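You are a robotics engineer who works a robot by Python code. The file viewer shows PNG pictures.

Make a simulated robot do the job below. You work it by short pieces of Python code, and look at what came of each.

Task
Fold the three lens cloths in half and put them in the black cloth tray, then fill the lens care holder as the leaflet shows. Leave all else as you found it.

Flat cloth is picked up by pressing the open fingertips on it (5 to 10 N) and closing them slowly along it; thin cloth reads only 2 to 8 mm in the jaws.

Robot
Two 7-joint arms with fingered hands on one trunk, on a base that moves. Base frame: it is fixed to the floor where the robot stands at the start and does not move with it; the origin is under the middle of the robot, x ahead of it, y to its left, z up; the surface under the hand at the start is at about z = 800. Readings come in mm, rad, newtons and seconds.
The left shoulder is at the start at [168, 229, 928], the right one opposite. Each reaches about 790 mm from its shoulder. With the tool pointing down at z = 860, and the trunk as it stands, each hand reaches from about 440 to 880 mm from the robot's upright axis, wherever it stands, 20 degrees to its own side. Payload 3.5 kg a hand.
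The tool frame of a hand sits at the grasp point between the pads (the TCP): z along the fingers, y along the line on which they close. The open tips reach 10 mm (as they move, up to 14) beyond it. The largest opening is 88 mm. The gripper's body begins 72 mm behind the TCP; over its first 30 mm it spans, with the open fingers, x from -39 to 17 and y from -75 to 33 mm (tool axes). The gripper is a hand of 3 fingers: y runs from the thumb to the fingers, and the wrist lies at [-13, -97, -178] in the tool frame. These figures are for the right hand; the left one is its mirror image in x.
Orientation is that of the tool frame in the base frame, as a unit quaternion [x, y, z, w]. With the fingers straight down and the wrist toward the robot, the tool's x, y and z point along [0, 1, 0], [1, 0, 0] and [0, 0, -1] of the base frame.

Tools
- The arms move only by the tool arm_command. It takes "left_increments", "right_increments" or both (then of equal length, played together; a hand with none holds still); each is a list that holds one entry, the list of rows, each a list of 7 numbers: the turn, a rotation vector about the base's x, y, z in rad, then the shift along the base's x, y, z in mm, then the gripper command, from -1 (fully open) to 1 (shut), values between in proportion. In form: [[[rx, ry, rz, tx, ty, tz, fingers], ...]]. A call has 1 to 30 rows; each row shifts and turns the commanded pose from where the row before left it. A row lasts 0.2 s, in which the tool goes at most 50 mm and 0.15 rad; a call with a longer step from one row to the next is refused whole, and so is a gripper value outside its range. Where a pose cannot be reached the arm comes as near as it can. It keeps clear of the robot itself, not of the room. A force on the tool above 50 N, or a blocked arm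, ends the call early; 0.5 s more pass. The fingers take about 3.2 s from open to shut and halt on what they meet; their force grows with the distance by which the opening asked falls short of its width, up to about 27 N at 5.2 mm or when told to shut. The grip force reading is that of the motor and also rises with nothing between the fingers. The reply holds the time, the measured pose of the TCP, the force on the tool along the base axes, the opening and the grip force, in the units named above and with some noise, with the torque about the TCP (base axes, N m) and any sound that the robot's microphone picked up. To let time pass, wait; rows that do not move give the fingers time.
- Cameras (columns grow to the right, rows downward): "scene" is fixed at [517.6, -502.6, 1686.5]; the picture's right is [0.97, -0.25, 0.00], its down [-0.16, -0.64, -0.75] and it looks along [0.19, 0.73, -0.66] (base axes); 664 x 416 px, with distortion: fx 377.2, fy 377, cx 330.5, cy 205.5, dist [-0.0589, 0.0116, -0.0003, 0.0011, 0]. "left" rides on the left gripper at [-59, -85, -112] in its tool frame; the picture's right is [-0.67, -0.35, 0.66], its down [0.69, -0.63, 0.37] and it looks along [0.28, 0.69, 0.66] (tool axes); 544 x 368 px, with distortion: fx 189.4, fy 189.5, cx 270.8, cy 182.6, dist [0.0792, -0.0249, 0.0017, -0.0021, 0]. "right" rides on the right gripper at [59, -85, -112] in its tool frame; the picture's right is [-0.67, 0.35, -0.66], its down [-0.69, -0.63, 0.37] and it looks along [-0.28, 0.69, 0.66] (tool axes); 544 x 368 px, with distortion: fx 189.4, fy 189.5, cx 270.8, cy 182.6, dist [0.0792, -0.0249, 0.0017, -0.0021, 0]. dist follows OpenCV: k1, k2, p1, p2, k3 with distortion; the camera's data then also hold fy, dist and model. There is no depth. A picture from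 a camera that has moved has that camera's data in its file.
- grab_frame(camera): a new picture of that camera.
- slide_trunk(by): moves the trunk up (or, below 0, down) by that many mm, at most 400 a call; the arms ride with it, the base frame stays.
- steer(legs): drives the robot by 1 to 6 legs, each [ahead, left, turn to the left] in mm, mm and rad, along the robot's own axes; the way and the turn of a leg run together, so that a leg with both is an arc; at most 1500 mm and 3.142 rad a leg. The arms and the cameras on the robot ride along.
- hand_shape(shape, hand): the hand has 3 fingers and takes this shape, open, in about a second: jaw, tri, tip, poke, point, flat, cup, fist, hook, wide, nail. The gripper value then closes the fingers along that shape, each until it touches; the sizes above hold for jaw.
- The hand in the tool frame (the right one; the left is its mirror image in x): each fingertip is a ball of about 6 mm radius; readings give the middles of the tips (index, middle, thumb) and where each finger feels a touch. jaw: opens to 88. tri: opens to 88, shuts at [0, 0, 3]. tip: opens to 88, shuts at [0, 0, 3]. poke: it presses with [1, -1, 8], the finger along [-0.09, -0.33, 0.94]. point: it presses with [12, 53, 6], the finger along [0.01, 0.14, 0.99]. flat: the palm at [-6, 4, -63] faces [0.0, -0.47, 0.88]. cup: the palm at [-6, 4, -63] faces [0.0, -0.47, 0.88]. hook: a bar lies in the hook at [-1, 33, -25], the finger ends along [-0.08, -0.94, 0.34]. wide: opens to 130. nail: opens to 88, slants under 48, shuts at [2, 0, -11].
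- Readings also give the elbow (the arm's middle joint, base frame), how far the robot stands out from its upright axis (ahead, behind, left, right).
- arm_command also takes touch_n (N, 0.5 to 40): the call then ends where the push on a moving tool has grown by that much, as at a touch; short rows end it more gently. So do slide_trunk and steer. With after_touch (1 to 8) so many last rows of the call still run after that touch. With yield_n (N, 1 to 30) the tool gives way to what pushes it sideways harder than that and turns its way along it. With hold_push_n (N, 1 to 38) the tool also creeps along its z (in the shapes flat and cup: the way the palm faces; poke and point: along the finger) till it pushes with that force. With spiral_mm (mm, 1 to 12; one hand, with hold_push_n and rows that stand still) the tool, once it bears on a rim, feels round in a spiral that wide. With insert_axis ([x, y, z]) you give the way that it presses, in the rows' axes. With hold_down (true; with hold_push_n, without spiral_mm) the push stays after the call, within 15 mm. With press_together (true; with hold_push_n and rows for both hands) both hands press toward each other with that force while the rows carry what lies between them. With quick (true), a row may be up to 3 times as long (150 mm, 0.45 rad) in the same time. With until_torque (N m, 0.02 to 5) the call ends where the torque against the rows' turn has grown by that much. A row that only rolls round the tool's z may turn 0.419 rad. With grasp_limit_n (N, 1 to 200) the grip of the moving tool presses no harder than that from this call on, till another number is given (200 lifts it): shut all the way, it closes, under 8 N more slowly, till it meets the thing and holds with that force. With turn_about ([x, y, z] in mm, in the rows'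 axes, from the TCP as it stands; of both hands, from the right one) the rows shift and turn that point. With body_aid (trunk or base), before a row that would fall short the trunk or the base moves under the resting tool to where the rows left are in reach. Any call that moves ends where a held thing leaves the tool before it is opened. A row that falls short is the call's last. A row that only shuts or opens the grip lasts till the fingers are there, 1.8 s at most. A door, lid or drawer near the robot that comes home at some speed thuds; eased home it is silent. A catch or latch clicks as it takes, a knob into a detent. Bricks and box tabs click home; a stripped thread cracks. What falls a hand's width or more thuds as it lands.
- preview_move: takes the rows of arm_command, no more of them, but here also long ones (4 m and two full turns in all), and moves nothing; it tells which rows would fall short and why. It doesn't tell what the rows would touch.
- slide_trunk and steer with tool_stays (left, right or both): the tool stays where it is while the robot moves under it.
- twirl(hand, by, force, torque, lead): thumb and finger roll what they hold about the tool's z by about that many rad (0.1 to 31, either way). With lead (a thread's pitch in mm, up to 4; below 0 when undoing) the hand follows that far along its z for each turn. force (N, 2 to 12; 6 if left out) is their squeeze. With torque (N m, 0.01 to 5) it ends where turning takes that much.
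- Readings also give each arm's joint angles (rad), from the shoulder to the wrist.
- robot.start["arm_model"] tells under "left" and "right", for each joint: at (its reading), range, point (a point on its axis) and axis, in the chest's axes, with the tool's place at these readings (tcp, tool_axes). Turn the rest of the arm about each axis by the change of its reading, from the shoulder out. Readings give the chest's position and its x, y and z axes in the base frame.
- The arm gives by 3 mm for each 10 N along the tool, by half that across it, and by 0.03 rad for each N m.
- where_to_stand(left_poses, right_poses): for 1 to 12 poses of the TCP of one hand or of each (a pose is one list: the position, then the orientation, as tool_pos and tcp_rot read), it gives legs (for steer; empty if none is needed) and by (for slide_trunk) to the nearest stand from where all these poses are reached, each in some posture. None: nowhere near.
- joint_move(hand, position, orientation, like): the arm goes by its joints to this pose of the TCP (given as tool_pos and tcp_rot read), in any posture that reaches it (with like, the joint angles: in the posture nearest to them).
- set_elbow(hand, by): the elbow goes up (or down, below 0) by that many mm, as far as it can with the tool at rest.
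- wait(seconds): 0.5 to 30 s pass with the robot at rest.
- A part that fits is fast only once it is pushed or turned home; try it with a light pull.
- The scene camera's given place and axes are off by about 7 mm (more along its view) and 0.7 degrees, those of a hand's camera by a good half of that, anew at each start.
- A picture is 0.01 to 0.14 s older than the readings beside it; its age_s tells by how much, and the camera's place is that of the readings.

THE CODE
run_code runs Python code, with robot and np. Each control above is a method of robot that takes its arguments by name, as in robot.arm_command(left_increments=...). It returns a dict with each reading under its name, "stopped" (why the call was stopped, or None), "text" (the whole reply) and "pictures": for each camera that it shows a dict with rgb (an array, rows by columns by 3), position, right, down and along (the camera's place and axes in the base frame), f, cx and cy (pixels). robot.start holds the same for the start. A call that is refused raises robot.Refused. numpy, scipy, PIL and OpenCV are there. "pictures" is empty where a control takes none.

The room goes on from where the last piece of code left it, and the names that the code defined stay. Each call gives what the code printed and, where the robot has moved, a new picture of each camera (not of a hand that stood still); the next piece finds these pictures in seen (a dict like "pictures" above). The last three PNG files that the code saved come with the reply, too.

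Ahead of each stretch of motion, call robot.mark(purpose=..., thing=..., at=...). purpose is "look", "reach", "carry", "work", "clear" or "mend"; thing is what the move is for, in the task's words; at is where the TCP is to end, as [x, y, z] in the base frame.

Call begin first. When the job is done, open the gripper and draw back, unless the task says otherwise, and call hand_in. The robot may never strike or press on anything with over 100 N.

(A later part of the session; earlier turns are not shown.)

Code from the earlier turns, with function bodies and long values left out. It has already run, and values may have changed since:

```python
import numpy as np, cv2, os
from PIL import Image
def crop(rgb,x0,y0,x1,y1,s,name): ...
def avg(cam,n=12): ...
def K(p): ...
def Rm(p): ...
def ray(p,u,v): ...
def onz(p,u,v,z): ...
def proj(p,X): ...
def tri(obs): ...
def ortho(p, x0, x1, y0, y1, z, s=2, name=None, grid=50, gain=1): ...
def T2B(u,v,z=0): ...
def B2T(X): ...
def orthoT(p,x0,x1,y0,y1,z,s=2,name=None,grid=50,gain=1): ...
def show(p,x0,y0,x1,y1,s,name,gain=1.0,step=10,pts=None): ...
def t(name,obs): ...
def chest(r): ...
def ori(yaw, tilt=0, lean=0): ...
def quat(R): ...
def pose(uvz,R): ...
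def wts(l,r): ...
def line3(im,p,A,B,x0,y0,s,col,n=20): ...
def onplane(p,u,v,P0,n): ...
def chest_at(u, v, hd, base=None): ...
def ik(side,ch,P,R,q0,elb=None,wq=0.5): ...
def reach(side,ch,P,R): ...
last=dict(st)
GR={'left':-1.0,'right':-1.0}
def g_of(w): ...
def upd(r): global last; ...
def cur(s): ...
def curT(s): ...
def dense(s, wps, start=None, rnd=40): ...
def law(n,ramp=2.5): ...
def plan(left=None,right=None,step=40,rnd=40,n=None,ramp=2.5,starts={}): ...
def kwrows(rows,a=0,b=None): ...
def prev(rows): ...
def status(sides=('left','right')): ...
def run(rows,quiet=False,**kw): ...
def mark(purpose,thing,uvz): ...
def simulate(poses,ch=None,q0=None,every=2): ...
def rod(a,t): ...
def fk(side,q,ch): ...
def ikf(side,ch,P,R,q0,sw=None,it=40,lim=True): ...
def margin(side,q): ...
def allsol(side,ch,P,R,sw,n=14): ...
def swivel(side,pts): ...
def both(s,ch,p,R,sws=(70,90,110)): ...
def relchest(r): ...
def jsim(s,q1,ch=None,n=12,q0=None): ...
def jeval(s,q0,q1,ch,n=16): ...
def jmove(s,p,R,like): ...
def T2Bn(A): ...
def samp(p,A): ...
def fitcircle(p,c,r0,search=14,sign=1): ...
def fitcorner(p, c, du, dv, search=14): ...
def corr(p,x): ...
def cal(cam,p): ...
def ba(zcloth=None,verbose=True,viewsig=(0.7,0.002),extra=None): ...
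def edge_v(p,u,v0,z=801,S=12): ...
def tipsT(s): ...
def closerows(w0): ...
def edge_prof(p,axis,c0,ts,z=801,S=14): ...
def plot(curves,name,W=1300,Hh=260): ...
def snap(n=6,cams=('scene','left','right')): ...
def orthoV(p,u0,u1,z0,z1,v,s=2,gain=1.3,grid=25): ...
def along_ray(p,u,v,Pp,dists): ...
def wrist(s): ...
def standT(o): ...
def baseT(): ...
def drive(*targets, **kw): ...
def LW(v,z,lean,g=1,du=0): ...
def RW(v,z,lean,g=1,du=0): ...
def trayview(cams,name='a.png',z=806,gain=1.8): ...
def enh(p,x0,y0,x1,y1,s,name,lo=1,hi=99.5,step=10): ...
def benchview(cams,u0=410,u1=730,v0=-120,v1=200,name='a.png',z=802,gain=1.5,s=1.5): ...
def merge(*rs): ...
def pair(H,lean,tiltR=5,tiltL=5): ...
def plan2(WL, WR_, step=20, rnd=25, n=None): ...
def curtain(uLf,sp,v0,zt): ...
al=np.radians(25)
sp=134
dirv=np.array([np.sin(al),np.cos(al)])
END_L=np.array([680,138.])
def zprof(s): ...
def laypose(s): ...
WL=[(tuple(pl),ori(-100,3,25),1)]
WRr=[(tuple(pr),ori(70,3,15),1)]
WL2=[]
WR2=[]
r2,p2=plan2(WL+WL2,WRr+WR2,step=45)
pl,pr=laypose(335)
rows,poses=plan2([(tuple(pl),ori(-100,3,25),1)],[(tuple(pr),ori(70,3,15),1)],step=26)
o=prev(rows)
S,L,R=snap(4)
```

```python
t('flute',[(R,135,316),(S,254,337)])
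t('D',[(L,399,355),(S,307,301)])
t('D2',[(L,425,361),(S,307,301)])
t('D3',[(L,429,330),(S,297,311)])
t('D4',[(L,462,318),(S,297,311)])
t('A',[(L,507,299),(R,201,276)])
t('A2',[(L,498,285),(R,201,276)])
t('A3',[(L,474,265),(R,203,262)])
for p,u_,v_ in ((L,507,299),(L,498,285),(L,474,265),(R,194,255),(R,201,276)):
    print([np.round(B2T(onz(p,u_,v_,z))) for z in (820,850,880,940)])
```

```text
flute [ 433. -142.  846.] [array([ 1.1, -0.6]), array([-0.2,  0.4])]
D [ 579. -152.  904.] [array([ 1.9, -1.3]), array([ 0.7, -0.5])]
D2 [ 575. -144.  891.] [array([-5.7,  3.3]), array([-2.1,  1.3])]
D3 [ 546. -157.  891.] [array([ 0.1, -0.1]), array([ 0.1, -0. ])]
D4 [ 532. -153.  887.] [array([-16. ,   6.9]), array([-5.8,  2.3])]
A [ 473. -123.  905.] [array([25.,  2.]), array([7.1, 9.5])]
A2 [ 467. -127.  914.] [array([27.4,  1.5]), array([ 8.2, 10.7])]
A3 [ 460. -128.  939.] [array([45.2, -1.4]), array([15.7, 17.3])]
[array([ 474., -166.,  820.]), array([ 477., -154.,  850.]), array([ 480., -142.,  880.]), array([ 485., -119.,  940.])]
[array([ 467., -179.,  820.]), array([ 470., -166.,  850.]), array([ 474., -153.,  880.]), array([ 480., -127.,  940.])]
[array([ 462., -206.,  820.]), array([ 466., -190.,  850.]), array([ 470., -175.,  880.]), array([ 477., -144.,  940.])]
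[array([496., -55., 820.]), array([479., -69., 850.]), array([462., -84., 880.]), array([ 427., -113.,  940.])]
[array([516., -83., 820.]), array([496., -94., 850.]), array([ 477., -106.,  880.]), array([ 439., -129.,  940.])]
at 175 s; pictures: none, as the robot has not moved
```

```python
sp=134
Hs=[((402,-150,998),25,-22),((416,-108,972),25,-20),((440,-45,912),25,-15),((464,12,858),20,-10),((494,66,832),8,-5),((546,138,826),0.5,0)]
WL=[];WRr=[]
for (h,a,ph),ll,lr in zip(Hs,(25,25,20,15,10,8),(15,15,12,10,8,8)):
    a=np.radians(a); ph=np.radians(ph)
    l=np.array(h)+sp*np.array([np.cos(a)*np.cos(ph),np.cos(a)*np.sin(ph),np.sin(a)])
    WL.append((tuple(l),ori(-97,4,ll),1)); WRr.append((h,ori(66,4,lr),1)); print(h,np.round(l))
rows,poses=plan2(WL,WRr,step=22,rnd=30)
o=prev(rows)
mark('mend','pink lens cloth: spread it out',WL[-1][0])
if 'every row' in o['text']: r=run(rows)
S,L,R=snap(4)
enh(S,190,170,390,370,4,'s.png')
Image.fromarray(np.hstack([show(L,0,0,544,368,1.6,None,1.3,50),show(R,0,0,544,368,1.6,None,1.3,50)])).save('h.png')
benchview([S,L,R],400,740,-140,220,'a.png',z=803,s=1.6)
```

```text
(402, -150, 998) [ 515. -195. 1055.]
(416, -108, 972) [ 530. -150. 1029.]
(440, -45, 912) [557. -76. 969.]
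(464, 12, 858) [588. -10. 904.]
(494, 66, 832) [626.  54. 851.]
(546, 138, 826) [680. 138. 827.]
preview: 25 rows every row is in reach
left fingertips at the last pose, as now bent (base frame): [[605.0, 323.0, 825.0], [619.0, 323.0, 828.0], [611.0, 329.0, 830.0]]
right fingertips at the last pose, as now bent (base frame): [[475.0, 297.0, 823.0], [491.0, 294.0, 822.0], [481.0, 294.0, 825.0]]
   >> left joints allow a turn about the tool's z of: [0.873, -2.793] | right joints allow a turn about the tool's z of: [0.175, -0.524]
t 180.8 stopped None base [-4. 21.] -17.2 chest [54.8, 22.7, 1024.8]
  left [680.1 137.5 827.5] F [-2.  -0.1 -1.5] w 5.4 gf 27.0 elbow [430. 367. 946.] q [ 1.1   1.1  -0.44  1.22  2.41 -1.7  -0.69]
  right [545.9 138.4 826. ] F [-0.6 -0.7 -0.1] w 0.0 gf 27.6 elbow [ 337. -212.  958.] q [ 1.69  0.04 -1.04  1.16 -2.24  1.1   2.75]
at 181 s; pictures: scene, right, left, s.png, h.png, a.png
```

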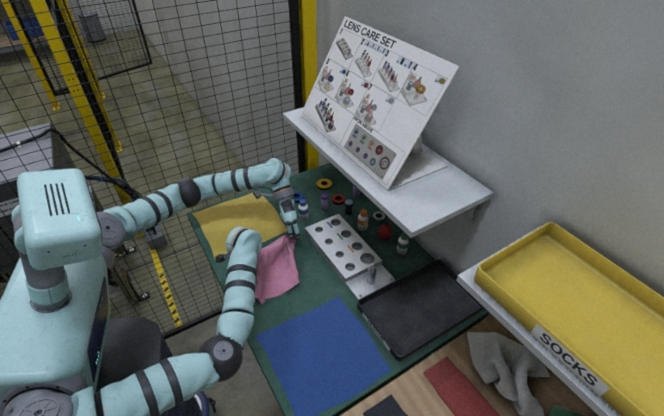

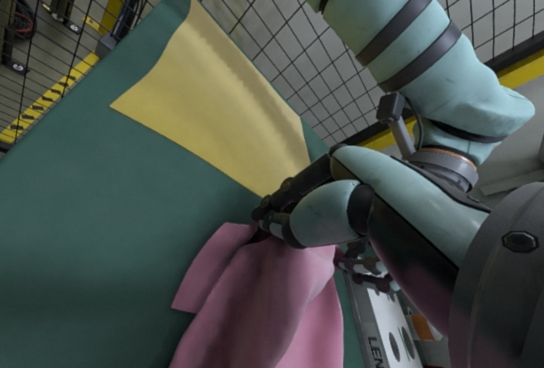

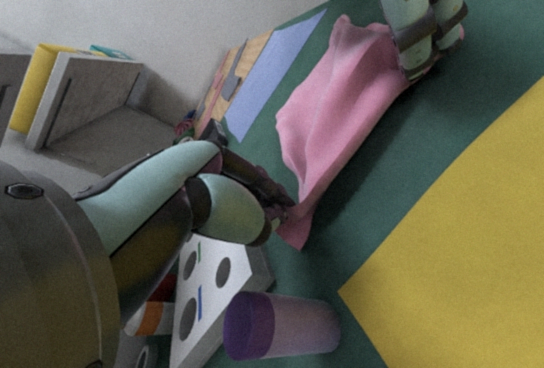

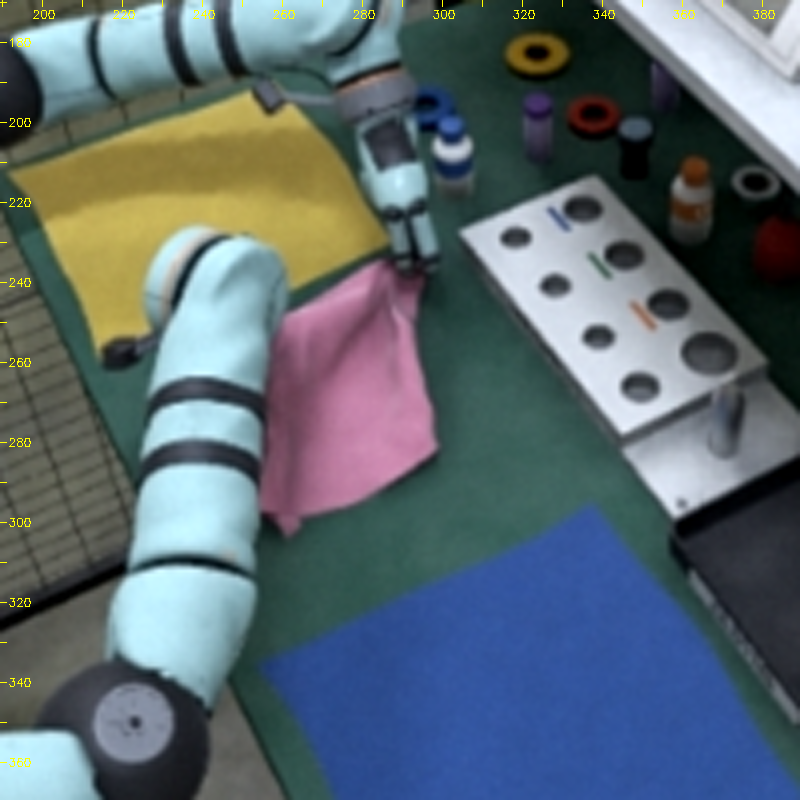

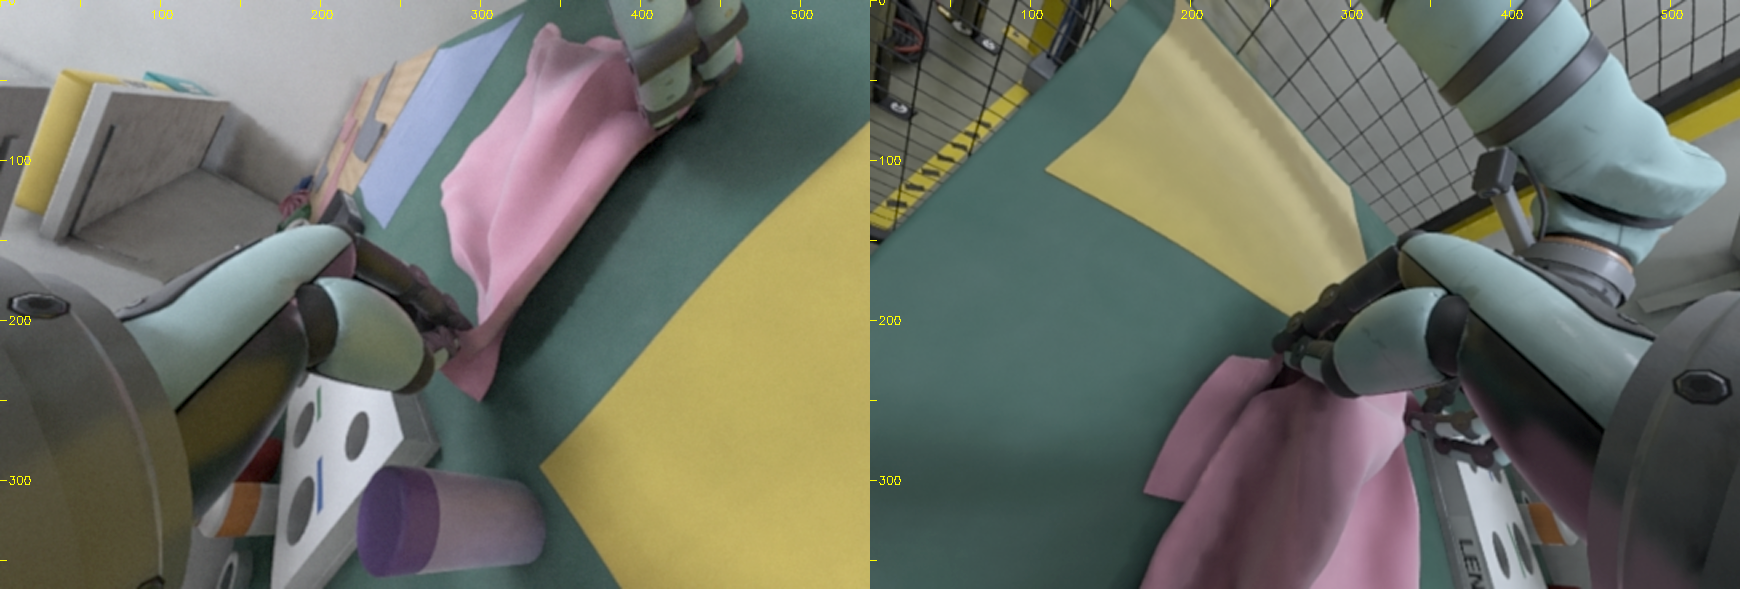

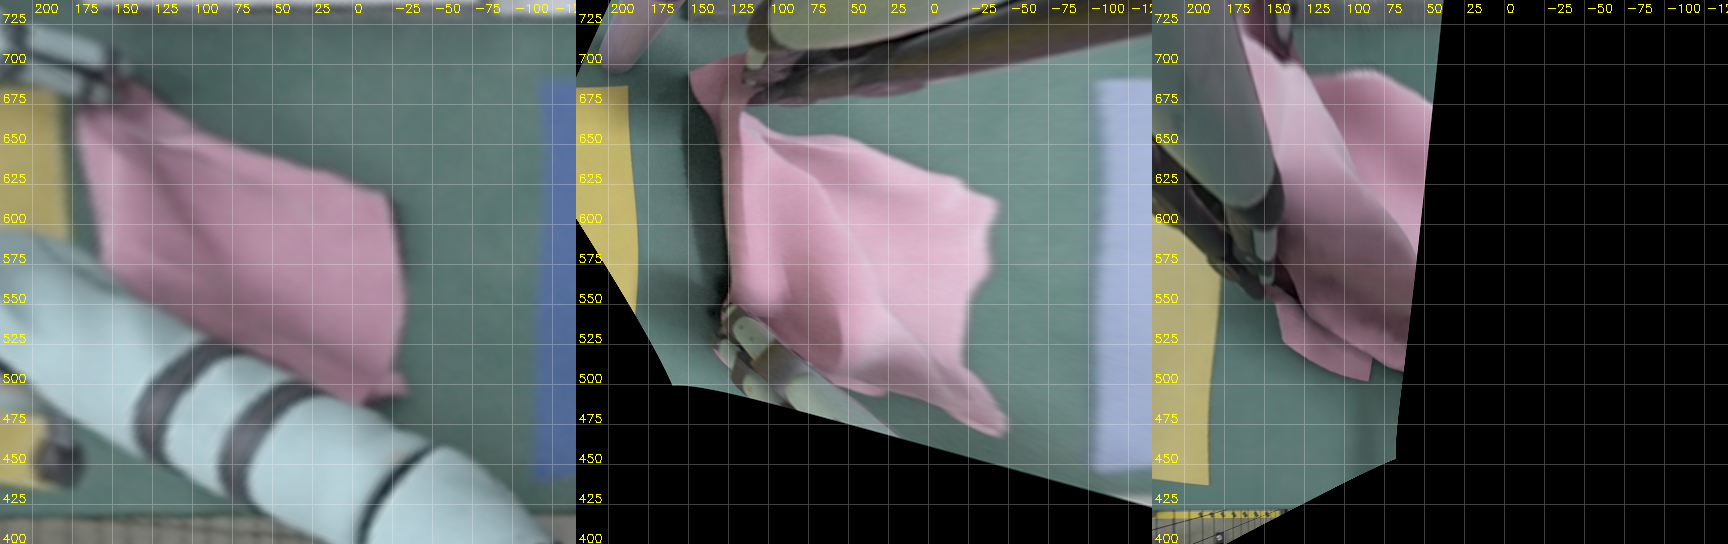

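```python
enh(L,260,0,480,260,4,'l.png',step=20); enh(R,150,200,370,368,5,'r.png',step=20); enh(S,245,225,310,310,11,'s.png')
```

```text
at 181 s; pictures: l.png, r.png, s.png
```

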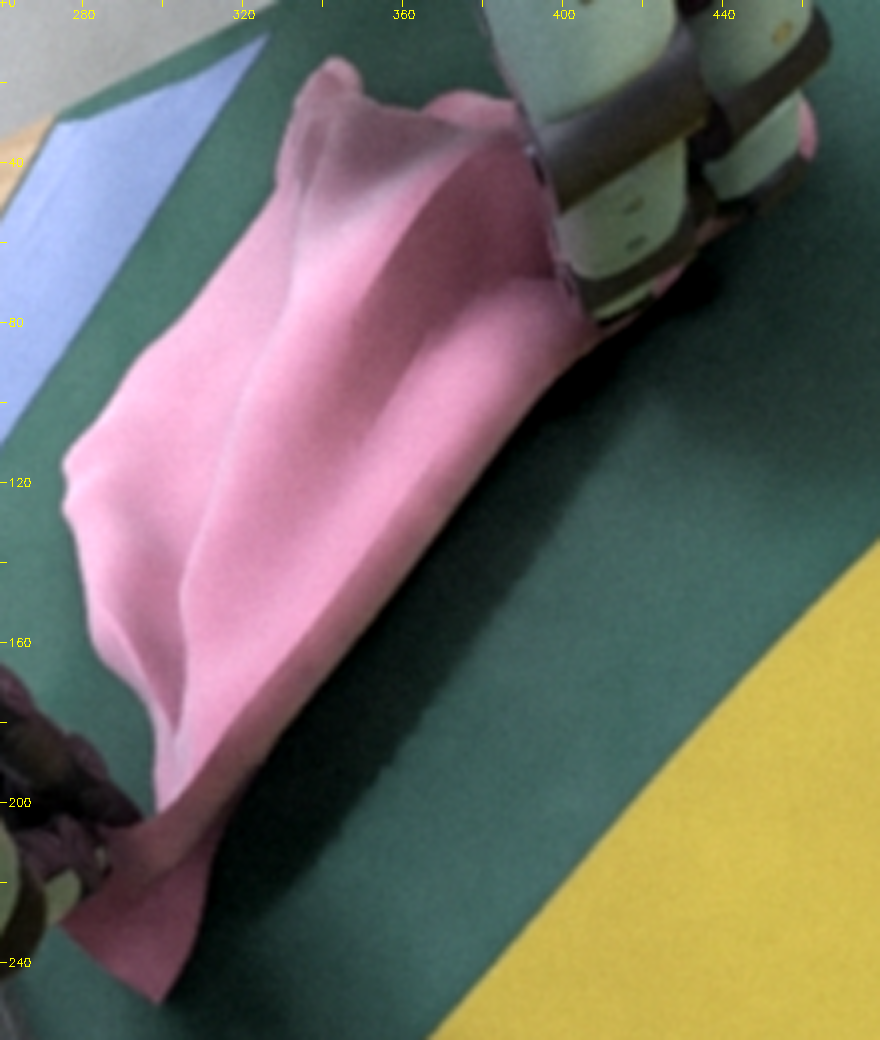

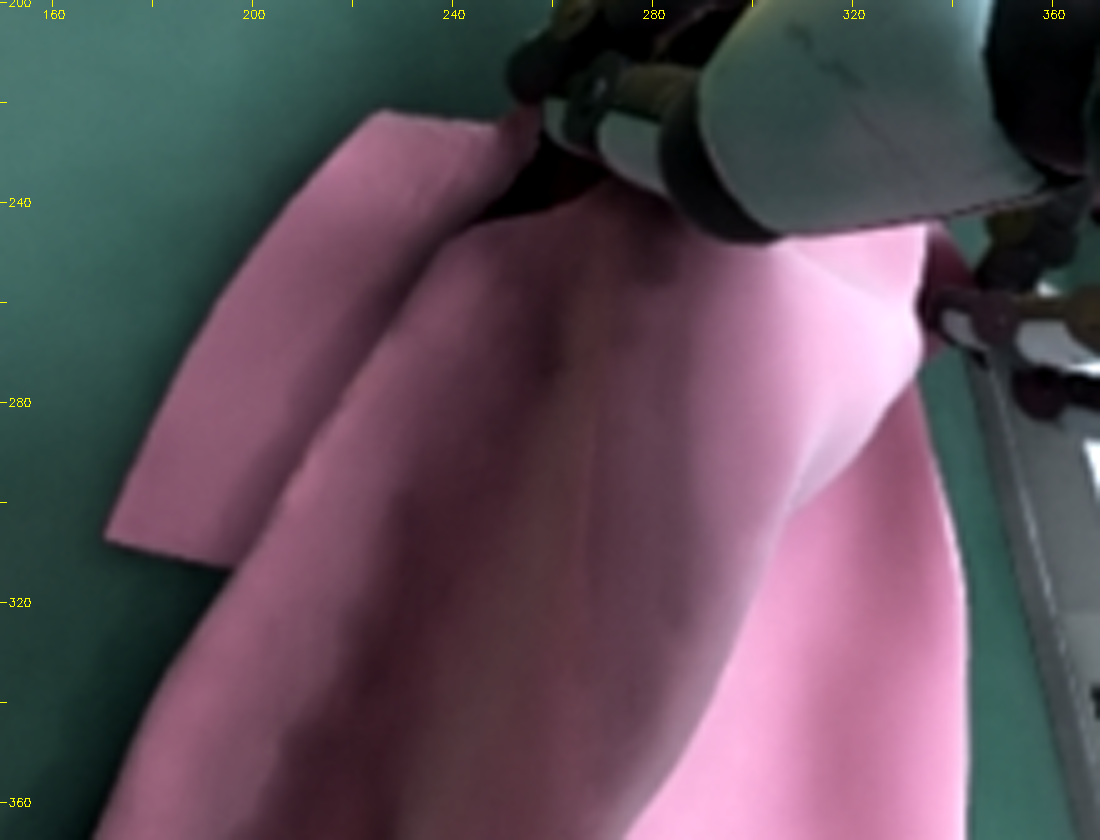

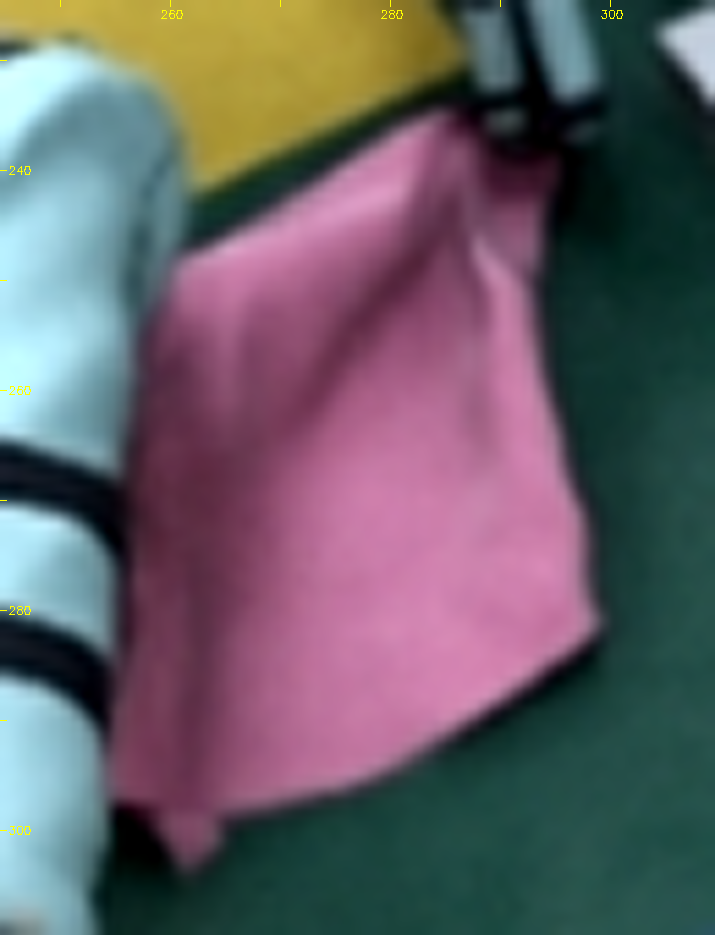

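```python
def thumb_pose(s,uvz,R_,w):
    return np.array(uvz,float)-B2T(R_@np.array([0,-(w/2+6.5),3.0]))
Rr=ori(72,4,14); w=28
pr=curT('right')
pT=thumb_pose('right',(512,97,826),Rr,w); print(pT)
rows,poses=plan(right=[((pr[0]-3,pr[1],848),ori(68,4,10),g_of(w)),((pT[0]+2,pT[1]+3,846),Rr,g_of(w)),(tuple(pT+[0,0,6]),Rr,g_of(w))],step=16,rnd=12)
rows['right']=[[0,0,0,0,0,0,g_of(w)]]+[x[:6]+[g_of(w)] for x in rows['right']]
o=prev(rows)
mark('mend','pink lens cloth: draw its near corner out',pT)
if 'every row' in o['text']: r=run(rows)
S,L,R=snap(4)
enh(L,260,0,480,260,4,'l.png',step=20); enh(R,150,150,400,368,4,'r.png',step=20)
benchview([S,L,R],400,740,-140,220,'a.png',z=803,s=1.6)
```

```text
[517.40026912 115.3969317  833.85111442]
preview: 7 rows every row is in reach
right fingertips at the last pose, as now bent (base frame): [[454.0, 266.0, 837.0], [470.0, 267.0, 836.0], [461.0, 264.0, 839.0]]
   >> right joints allow a turn about the tool's z of: [0.175, -0.873]
t 183.5 stopped None base [-4. 21.] -17.2 chest [54.8, 22.6, 1024.8]
  right [517.5 114.7 840.2] F [ 0.3 -0.1 -2.2] w 27.8 gf 0.0 elbow [ 332. -260.  937.] q [ 1.58  0.18 -1.    1.42 -2.2   1.08  2.7 ]
at 184 s; pictures: scene, right, l.png, r.png, a.png
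```

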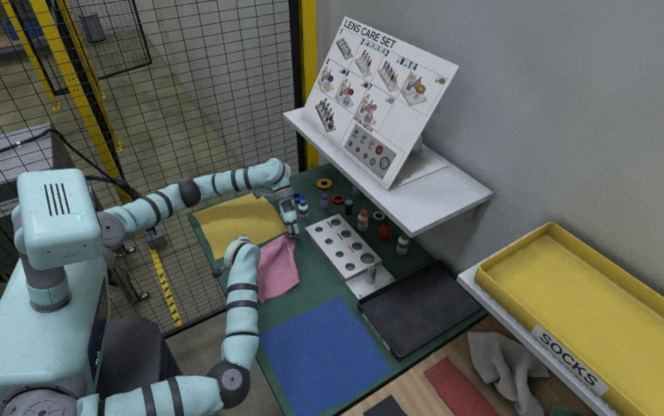

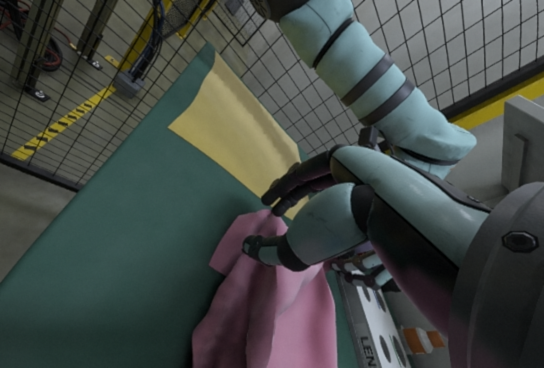

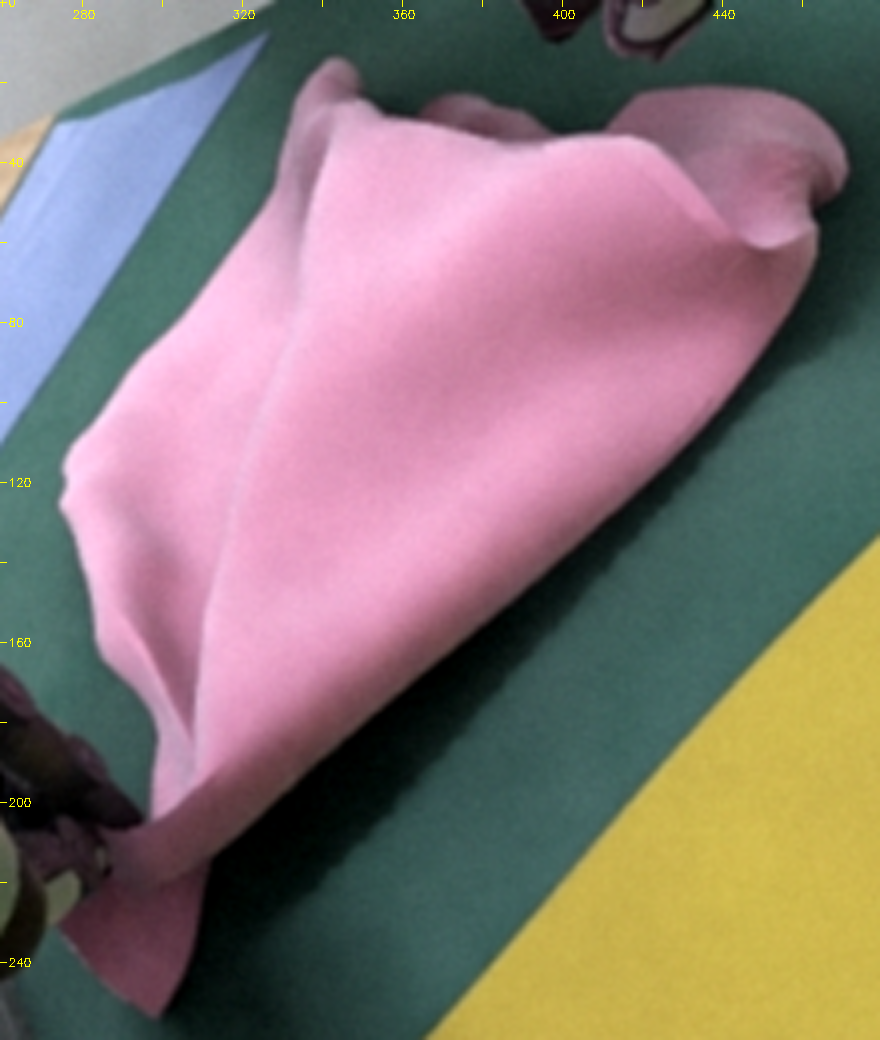

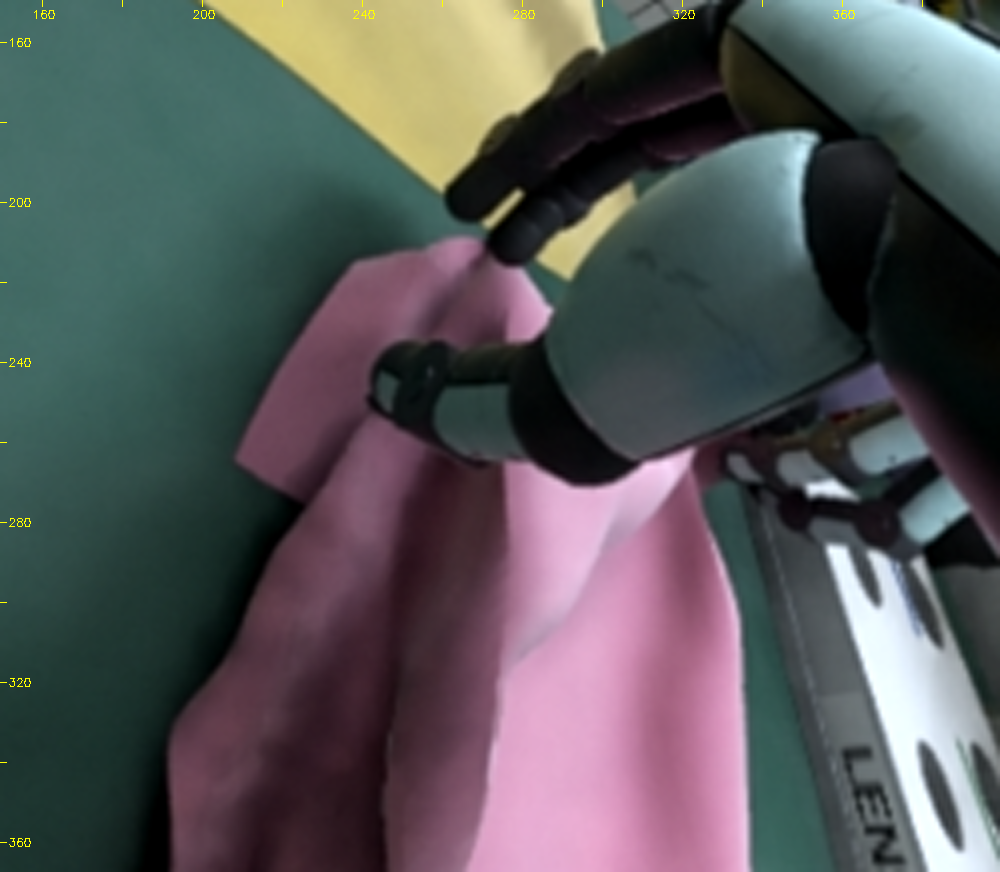

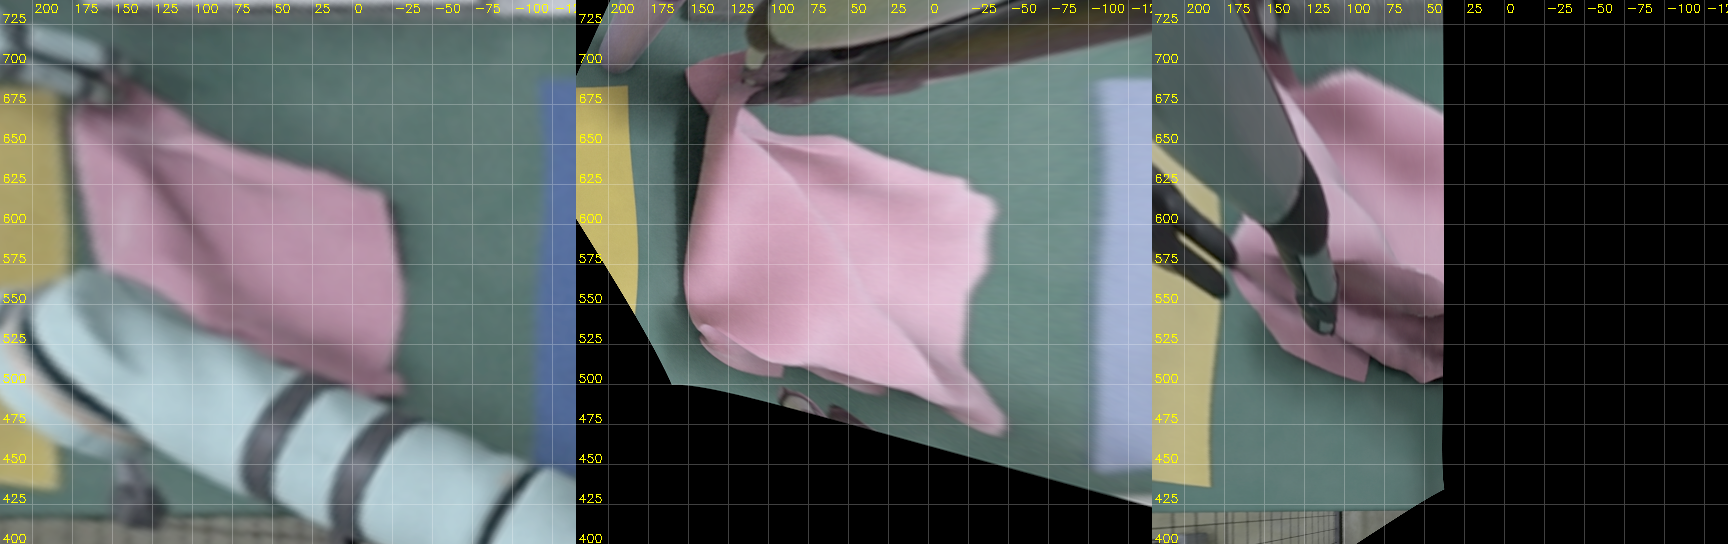

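```python
g=GR['right']; Rr=cur('right')[1]
pT=thumb_pose('right',(513,98,811.5),Rr,28)
rows,poses=plan(right=[(tuple(pT),Rr,g)],step=10)
r=run(rows,quiet=True)
r=run({'right':[[0,0,0,0,0,-2.5,g],[0,0,0,0,0,-1,g],[0,0,0,0,0,0,g],[0,0,0,0,0,0,g]]},hold_push_n=6)
print(tipsT('right'))
fz=last['right_ft_force'][2]
if 2.5<abs(fz)<10 and not r['stopped']:
    pl=curT('left'); pr=curT('right')
    rows,poses=plan2([((pl[0]-8,pl[1]-8,pl[2]-4),cur('left')[1],1.0)],[((pr[0]-60,pr[1]+57,pr[2]),ori(80,4,14),g)],step=14)
    o=prev(rows)
    mark('mend','pink lens cloth: draw its near corner out',(pr[0]-60,pr[1]+57,pr[2]))
    if 'every row' in o['text']: r=run(rows)
    print(tipsT('right'))
S,L,R=snap(4)
enh(L,260,0,500,260,4,'l.png',step=20); enh(R,150,150,400,368,4,'r.png',step=20)
benchview([S,L,R],400,740,-140,220,'a.png',z=803,s=1.6)
```

```text
>> right joints allow a turn about the tool's z of: [0.349, -0.873]
   >> right joints allow a turn about the tool's z of: [0.349, -0.873]
t 185.7 stopped None base [-4. 21.] -17.2 chest [53.8, 21.7, 1025.0]
  right [518.1 116.8 814.4] F [-1.6 -1.7  8. ] w 28.3 gf 0.1 elbow [ 328. -256.  923.] q [ 1.54  0.15 -1.02  1.38 -2.21  1.04  2.68]
[[519.04364108 137.21790125 816.01359217]
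 [533.21513272 133.97164649 815.37276861]
 [513.24147191  98.87541293 807.39045918]]
preview: 8 rows every row is in reach
left fingertips at the last pose, as now bent (base frame): [[599.0, 313.0, 820.0], [615.0, 313.0, 824.0], [605.0, 319.0, 827.0]]
right fingertips at the last pose, as now bent (base frame): [[379.0, 322.0, 814.0], [393.0, 324.0, 814.0], [389.0, 284.0, 805.0]]
   >> left joints allow a turn about the tool's z of: [0.873, -2.618] | right joints allow a turn about the tool's z of: [0.349, -0.873]
t 187.8 stopped None base [-4. 21.] -17.2 chest [54.6, 22.0, 1024.8]
  left [671.9 129.5 823.8] F [ 1.1  1.1 -0.9] w 5.0 gf 26.8 elbow [427. 370. 942.] q [ 1.08  1.1  -0.44  1.28  2.39 -1.67 -0.67]
  right [459.8 172.9 814.8] F [ 3.7 -4.4  6.4] w 27.7 gf 0.0 elbow [ 326. -224.  919.] q [ 1.55  0.05 -1.06  1.43 -2.23  1.05  2.68]
[[457.73288791 193.18951221 816.50637758]
 [472.23421128 192.0808838  815.99396821]
 [456.42175078 155.74191594 806.67487448]]
at 188 s; pictures: scene, right, left, l.png, r.png, a.png
```

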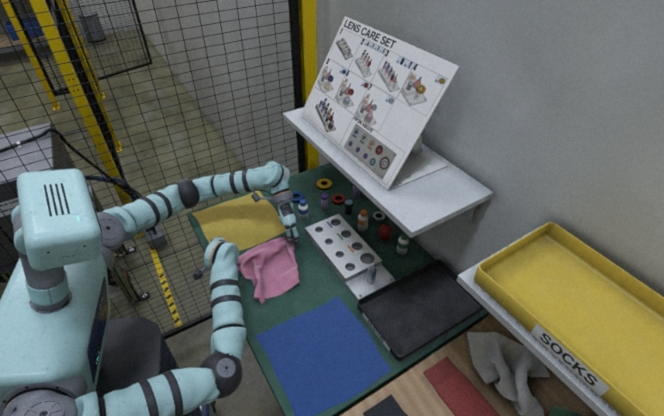

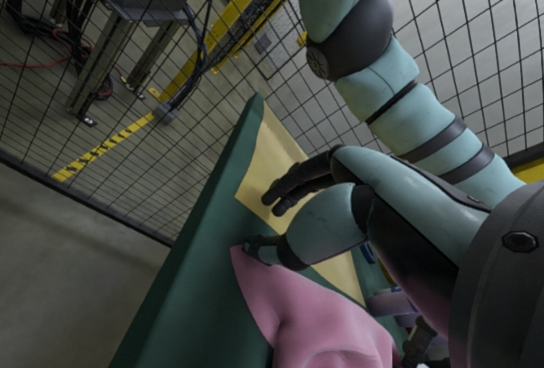

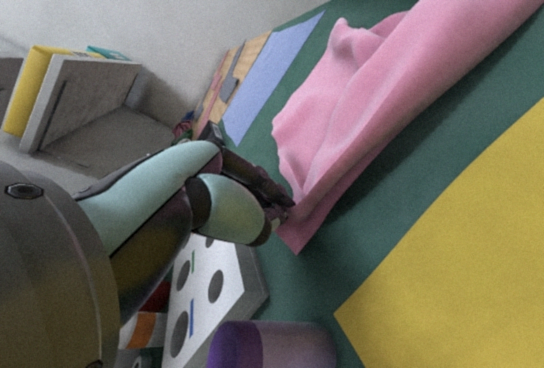

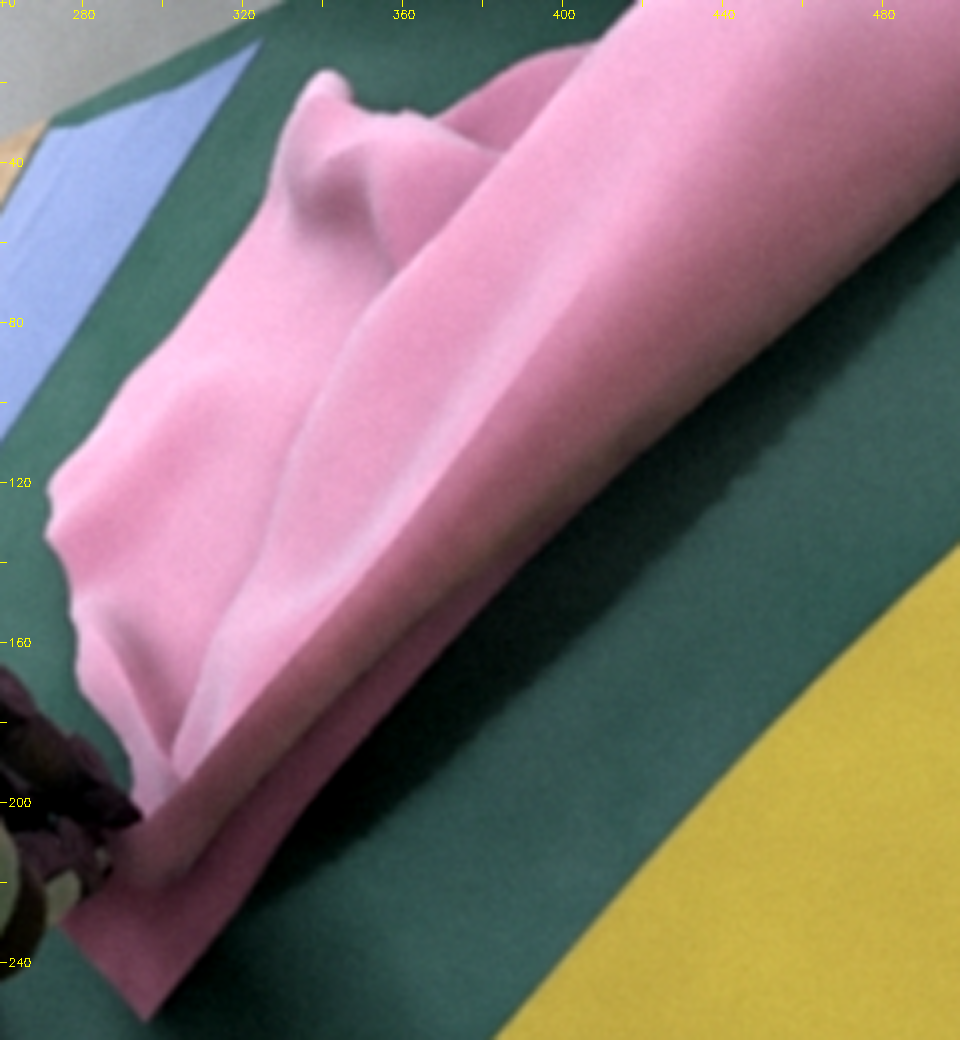

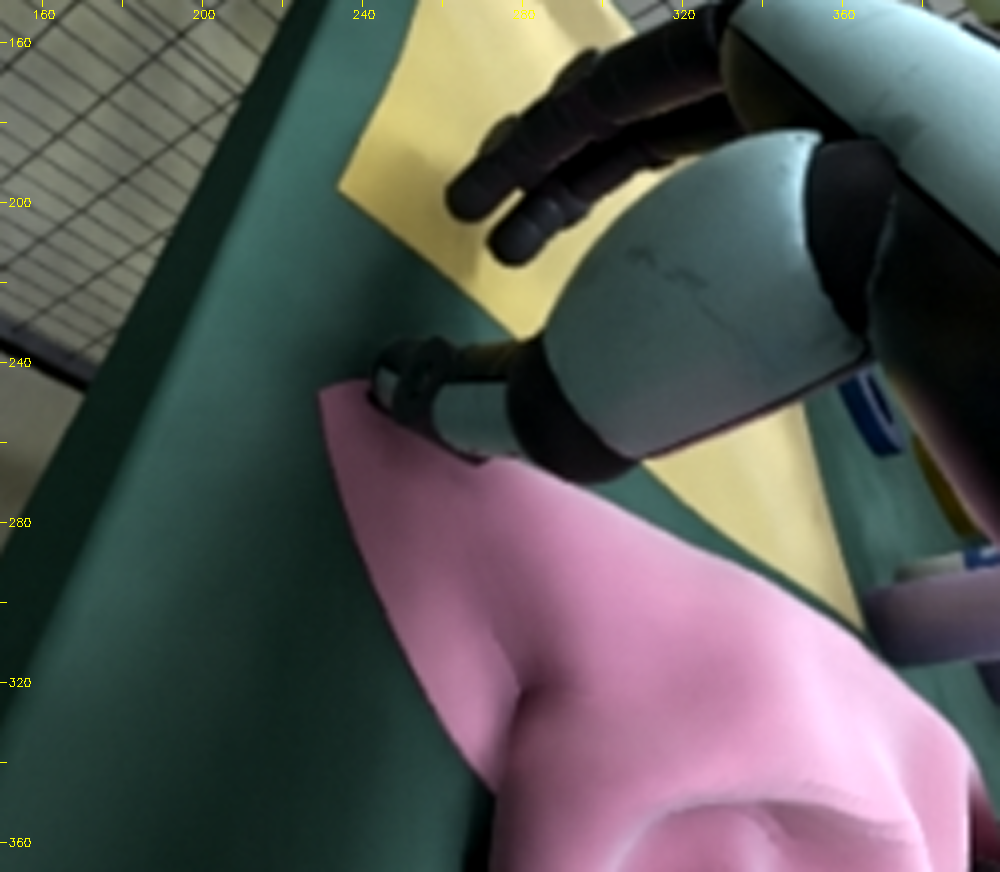

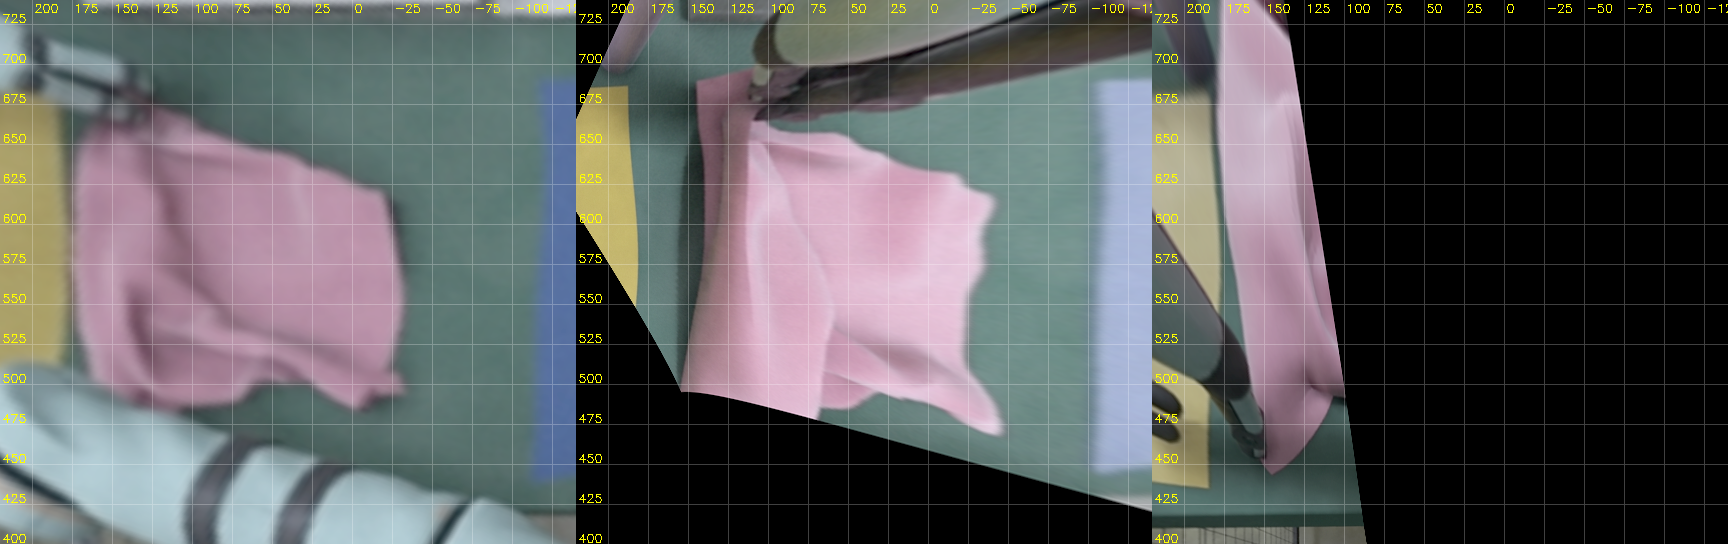

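```python
for n_,(x,y) in dict(N=(229.5,248),e1=(237,284),e2=(252,316),cross=(273,348),foot=(279,325),near1=(240,245),near2=(280,265),near3=(340,294)).items():
    print(n_,np.round(B2T(onz(R,x,y,802)),1))
print(np.round(B2T(R['position'])),np.round(B2T(L['position'])))
enh(S,235,225,310,310,11,'s.png')
t('loop',[(L,342,19),(S,262,303)])
t('D',[(L,272,125),(S,299,281)])
```

```text
N [444.7 145.9 802. ]
e1 [456.8 128.8 802. ]
e2 [472.9 117.3 802. ]
cross [493.6 107.4 802. ]
foot [498.6 119.4 802. ]
near1 [452.5 152.2 802. ]
near2 [497.4 158.2 802. ]
near3 [607.9 175.1 802. ]
[378.  80. 897.] [624. 231. 918.]
loop [488. -28. 806.] [array([-7.1, 10. ]), array([-3.9, -0.1])]
D [620. -21. 807.] [array([ 0.8, -0.7]), array([ 0.4, -0.2])]
at 188 s; pictures: s.png
```

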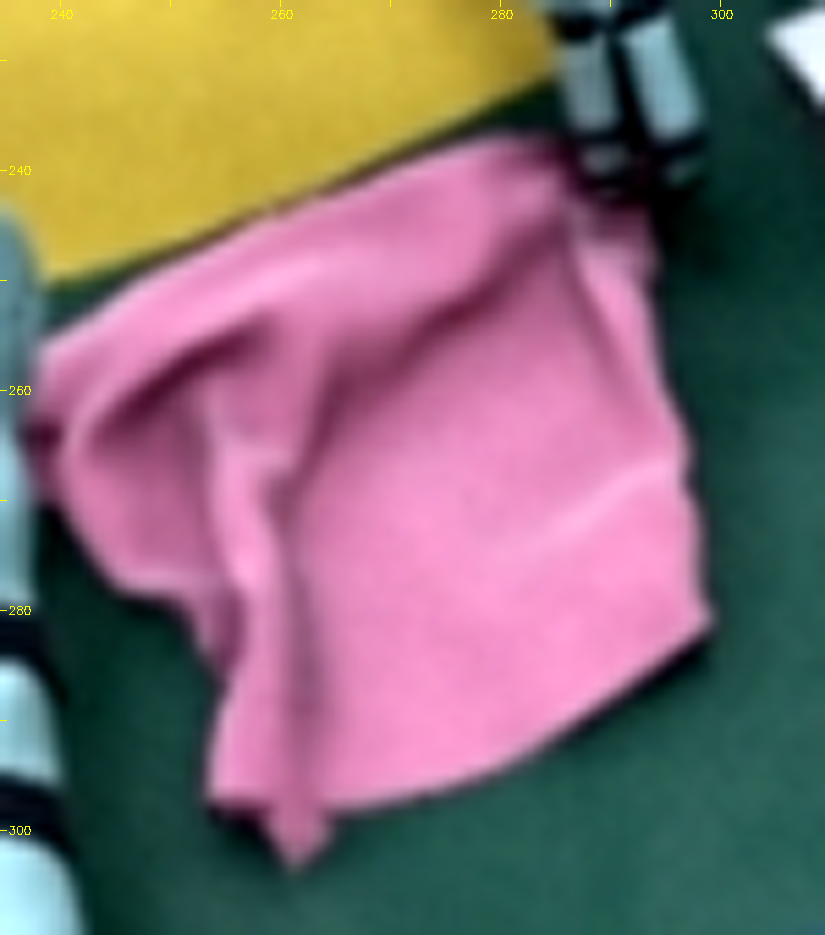

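```python
g=GR['right']; Rr=ori(82,12,16)
pr=curT('right')
pT=thumb_pose('right',(487,119,811.5),Rr,28)
rows,poses=plan(right=[((pr[0]+2,pr[1]-2,pr[2]+12),cur('right')[1],g),((pT[0]-5,pT[1]+5,pT[2]+8),Rr,g),(tuple(pT),Rr,g)],step=14,rnd=8)
mark('mend','pink lens cloth: draw its side edge out',pT)
r=run(rows)
if r['stopped']:
    rows,poses=plan(right=[((pT[0]-5,pT[1]+5,pT[2]+8),Rr,g),(tuple(pT),Rr,g)],step=14,rnd=8); r=run(rows)
print(tipsT('right'))
S,L,R=snap(4)
enh(R,150,150,400,368,4,'r.png',step=20)
benchview([S,L,R],400,740,-140,220,'a.png',z=803,s=1.6)
```

```text
>> right joints allow a turn about the tool's z of: [0.349, -1.047]
t 189.9 stopped None base [-4. 21.] -17.2 chest [54.7, 22.7, 1024.8]
  right [486.5 139.  817.5] F [-0.5  0.1 -0.9] w 28.2 gf 0.1 elbow [ 325. -256.  915.] q [ 1.51  0.15 -1.05  1.49 -2.21  0.99  2.55]
[[483.56483298 159.19470484 819.19934725]
 [498.04536994 158.57112337 820.50517858]
 [484.69500173 119.18359872 809.95953632]]
at 190 s; pictures: scene, right, r.png, a.png
```

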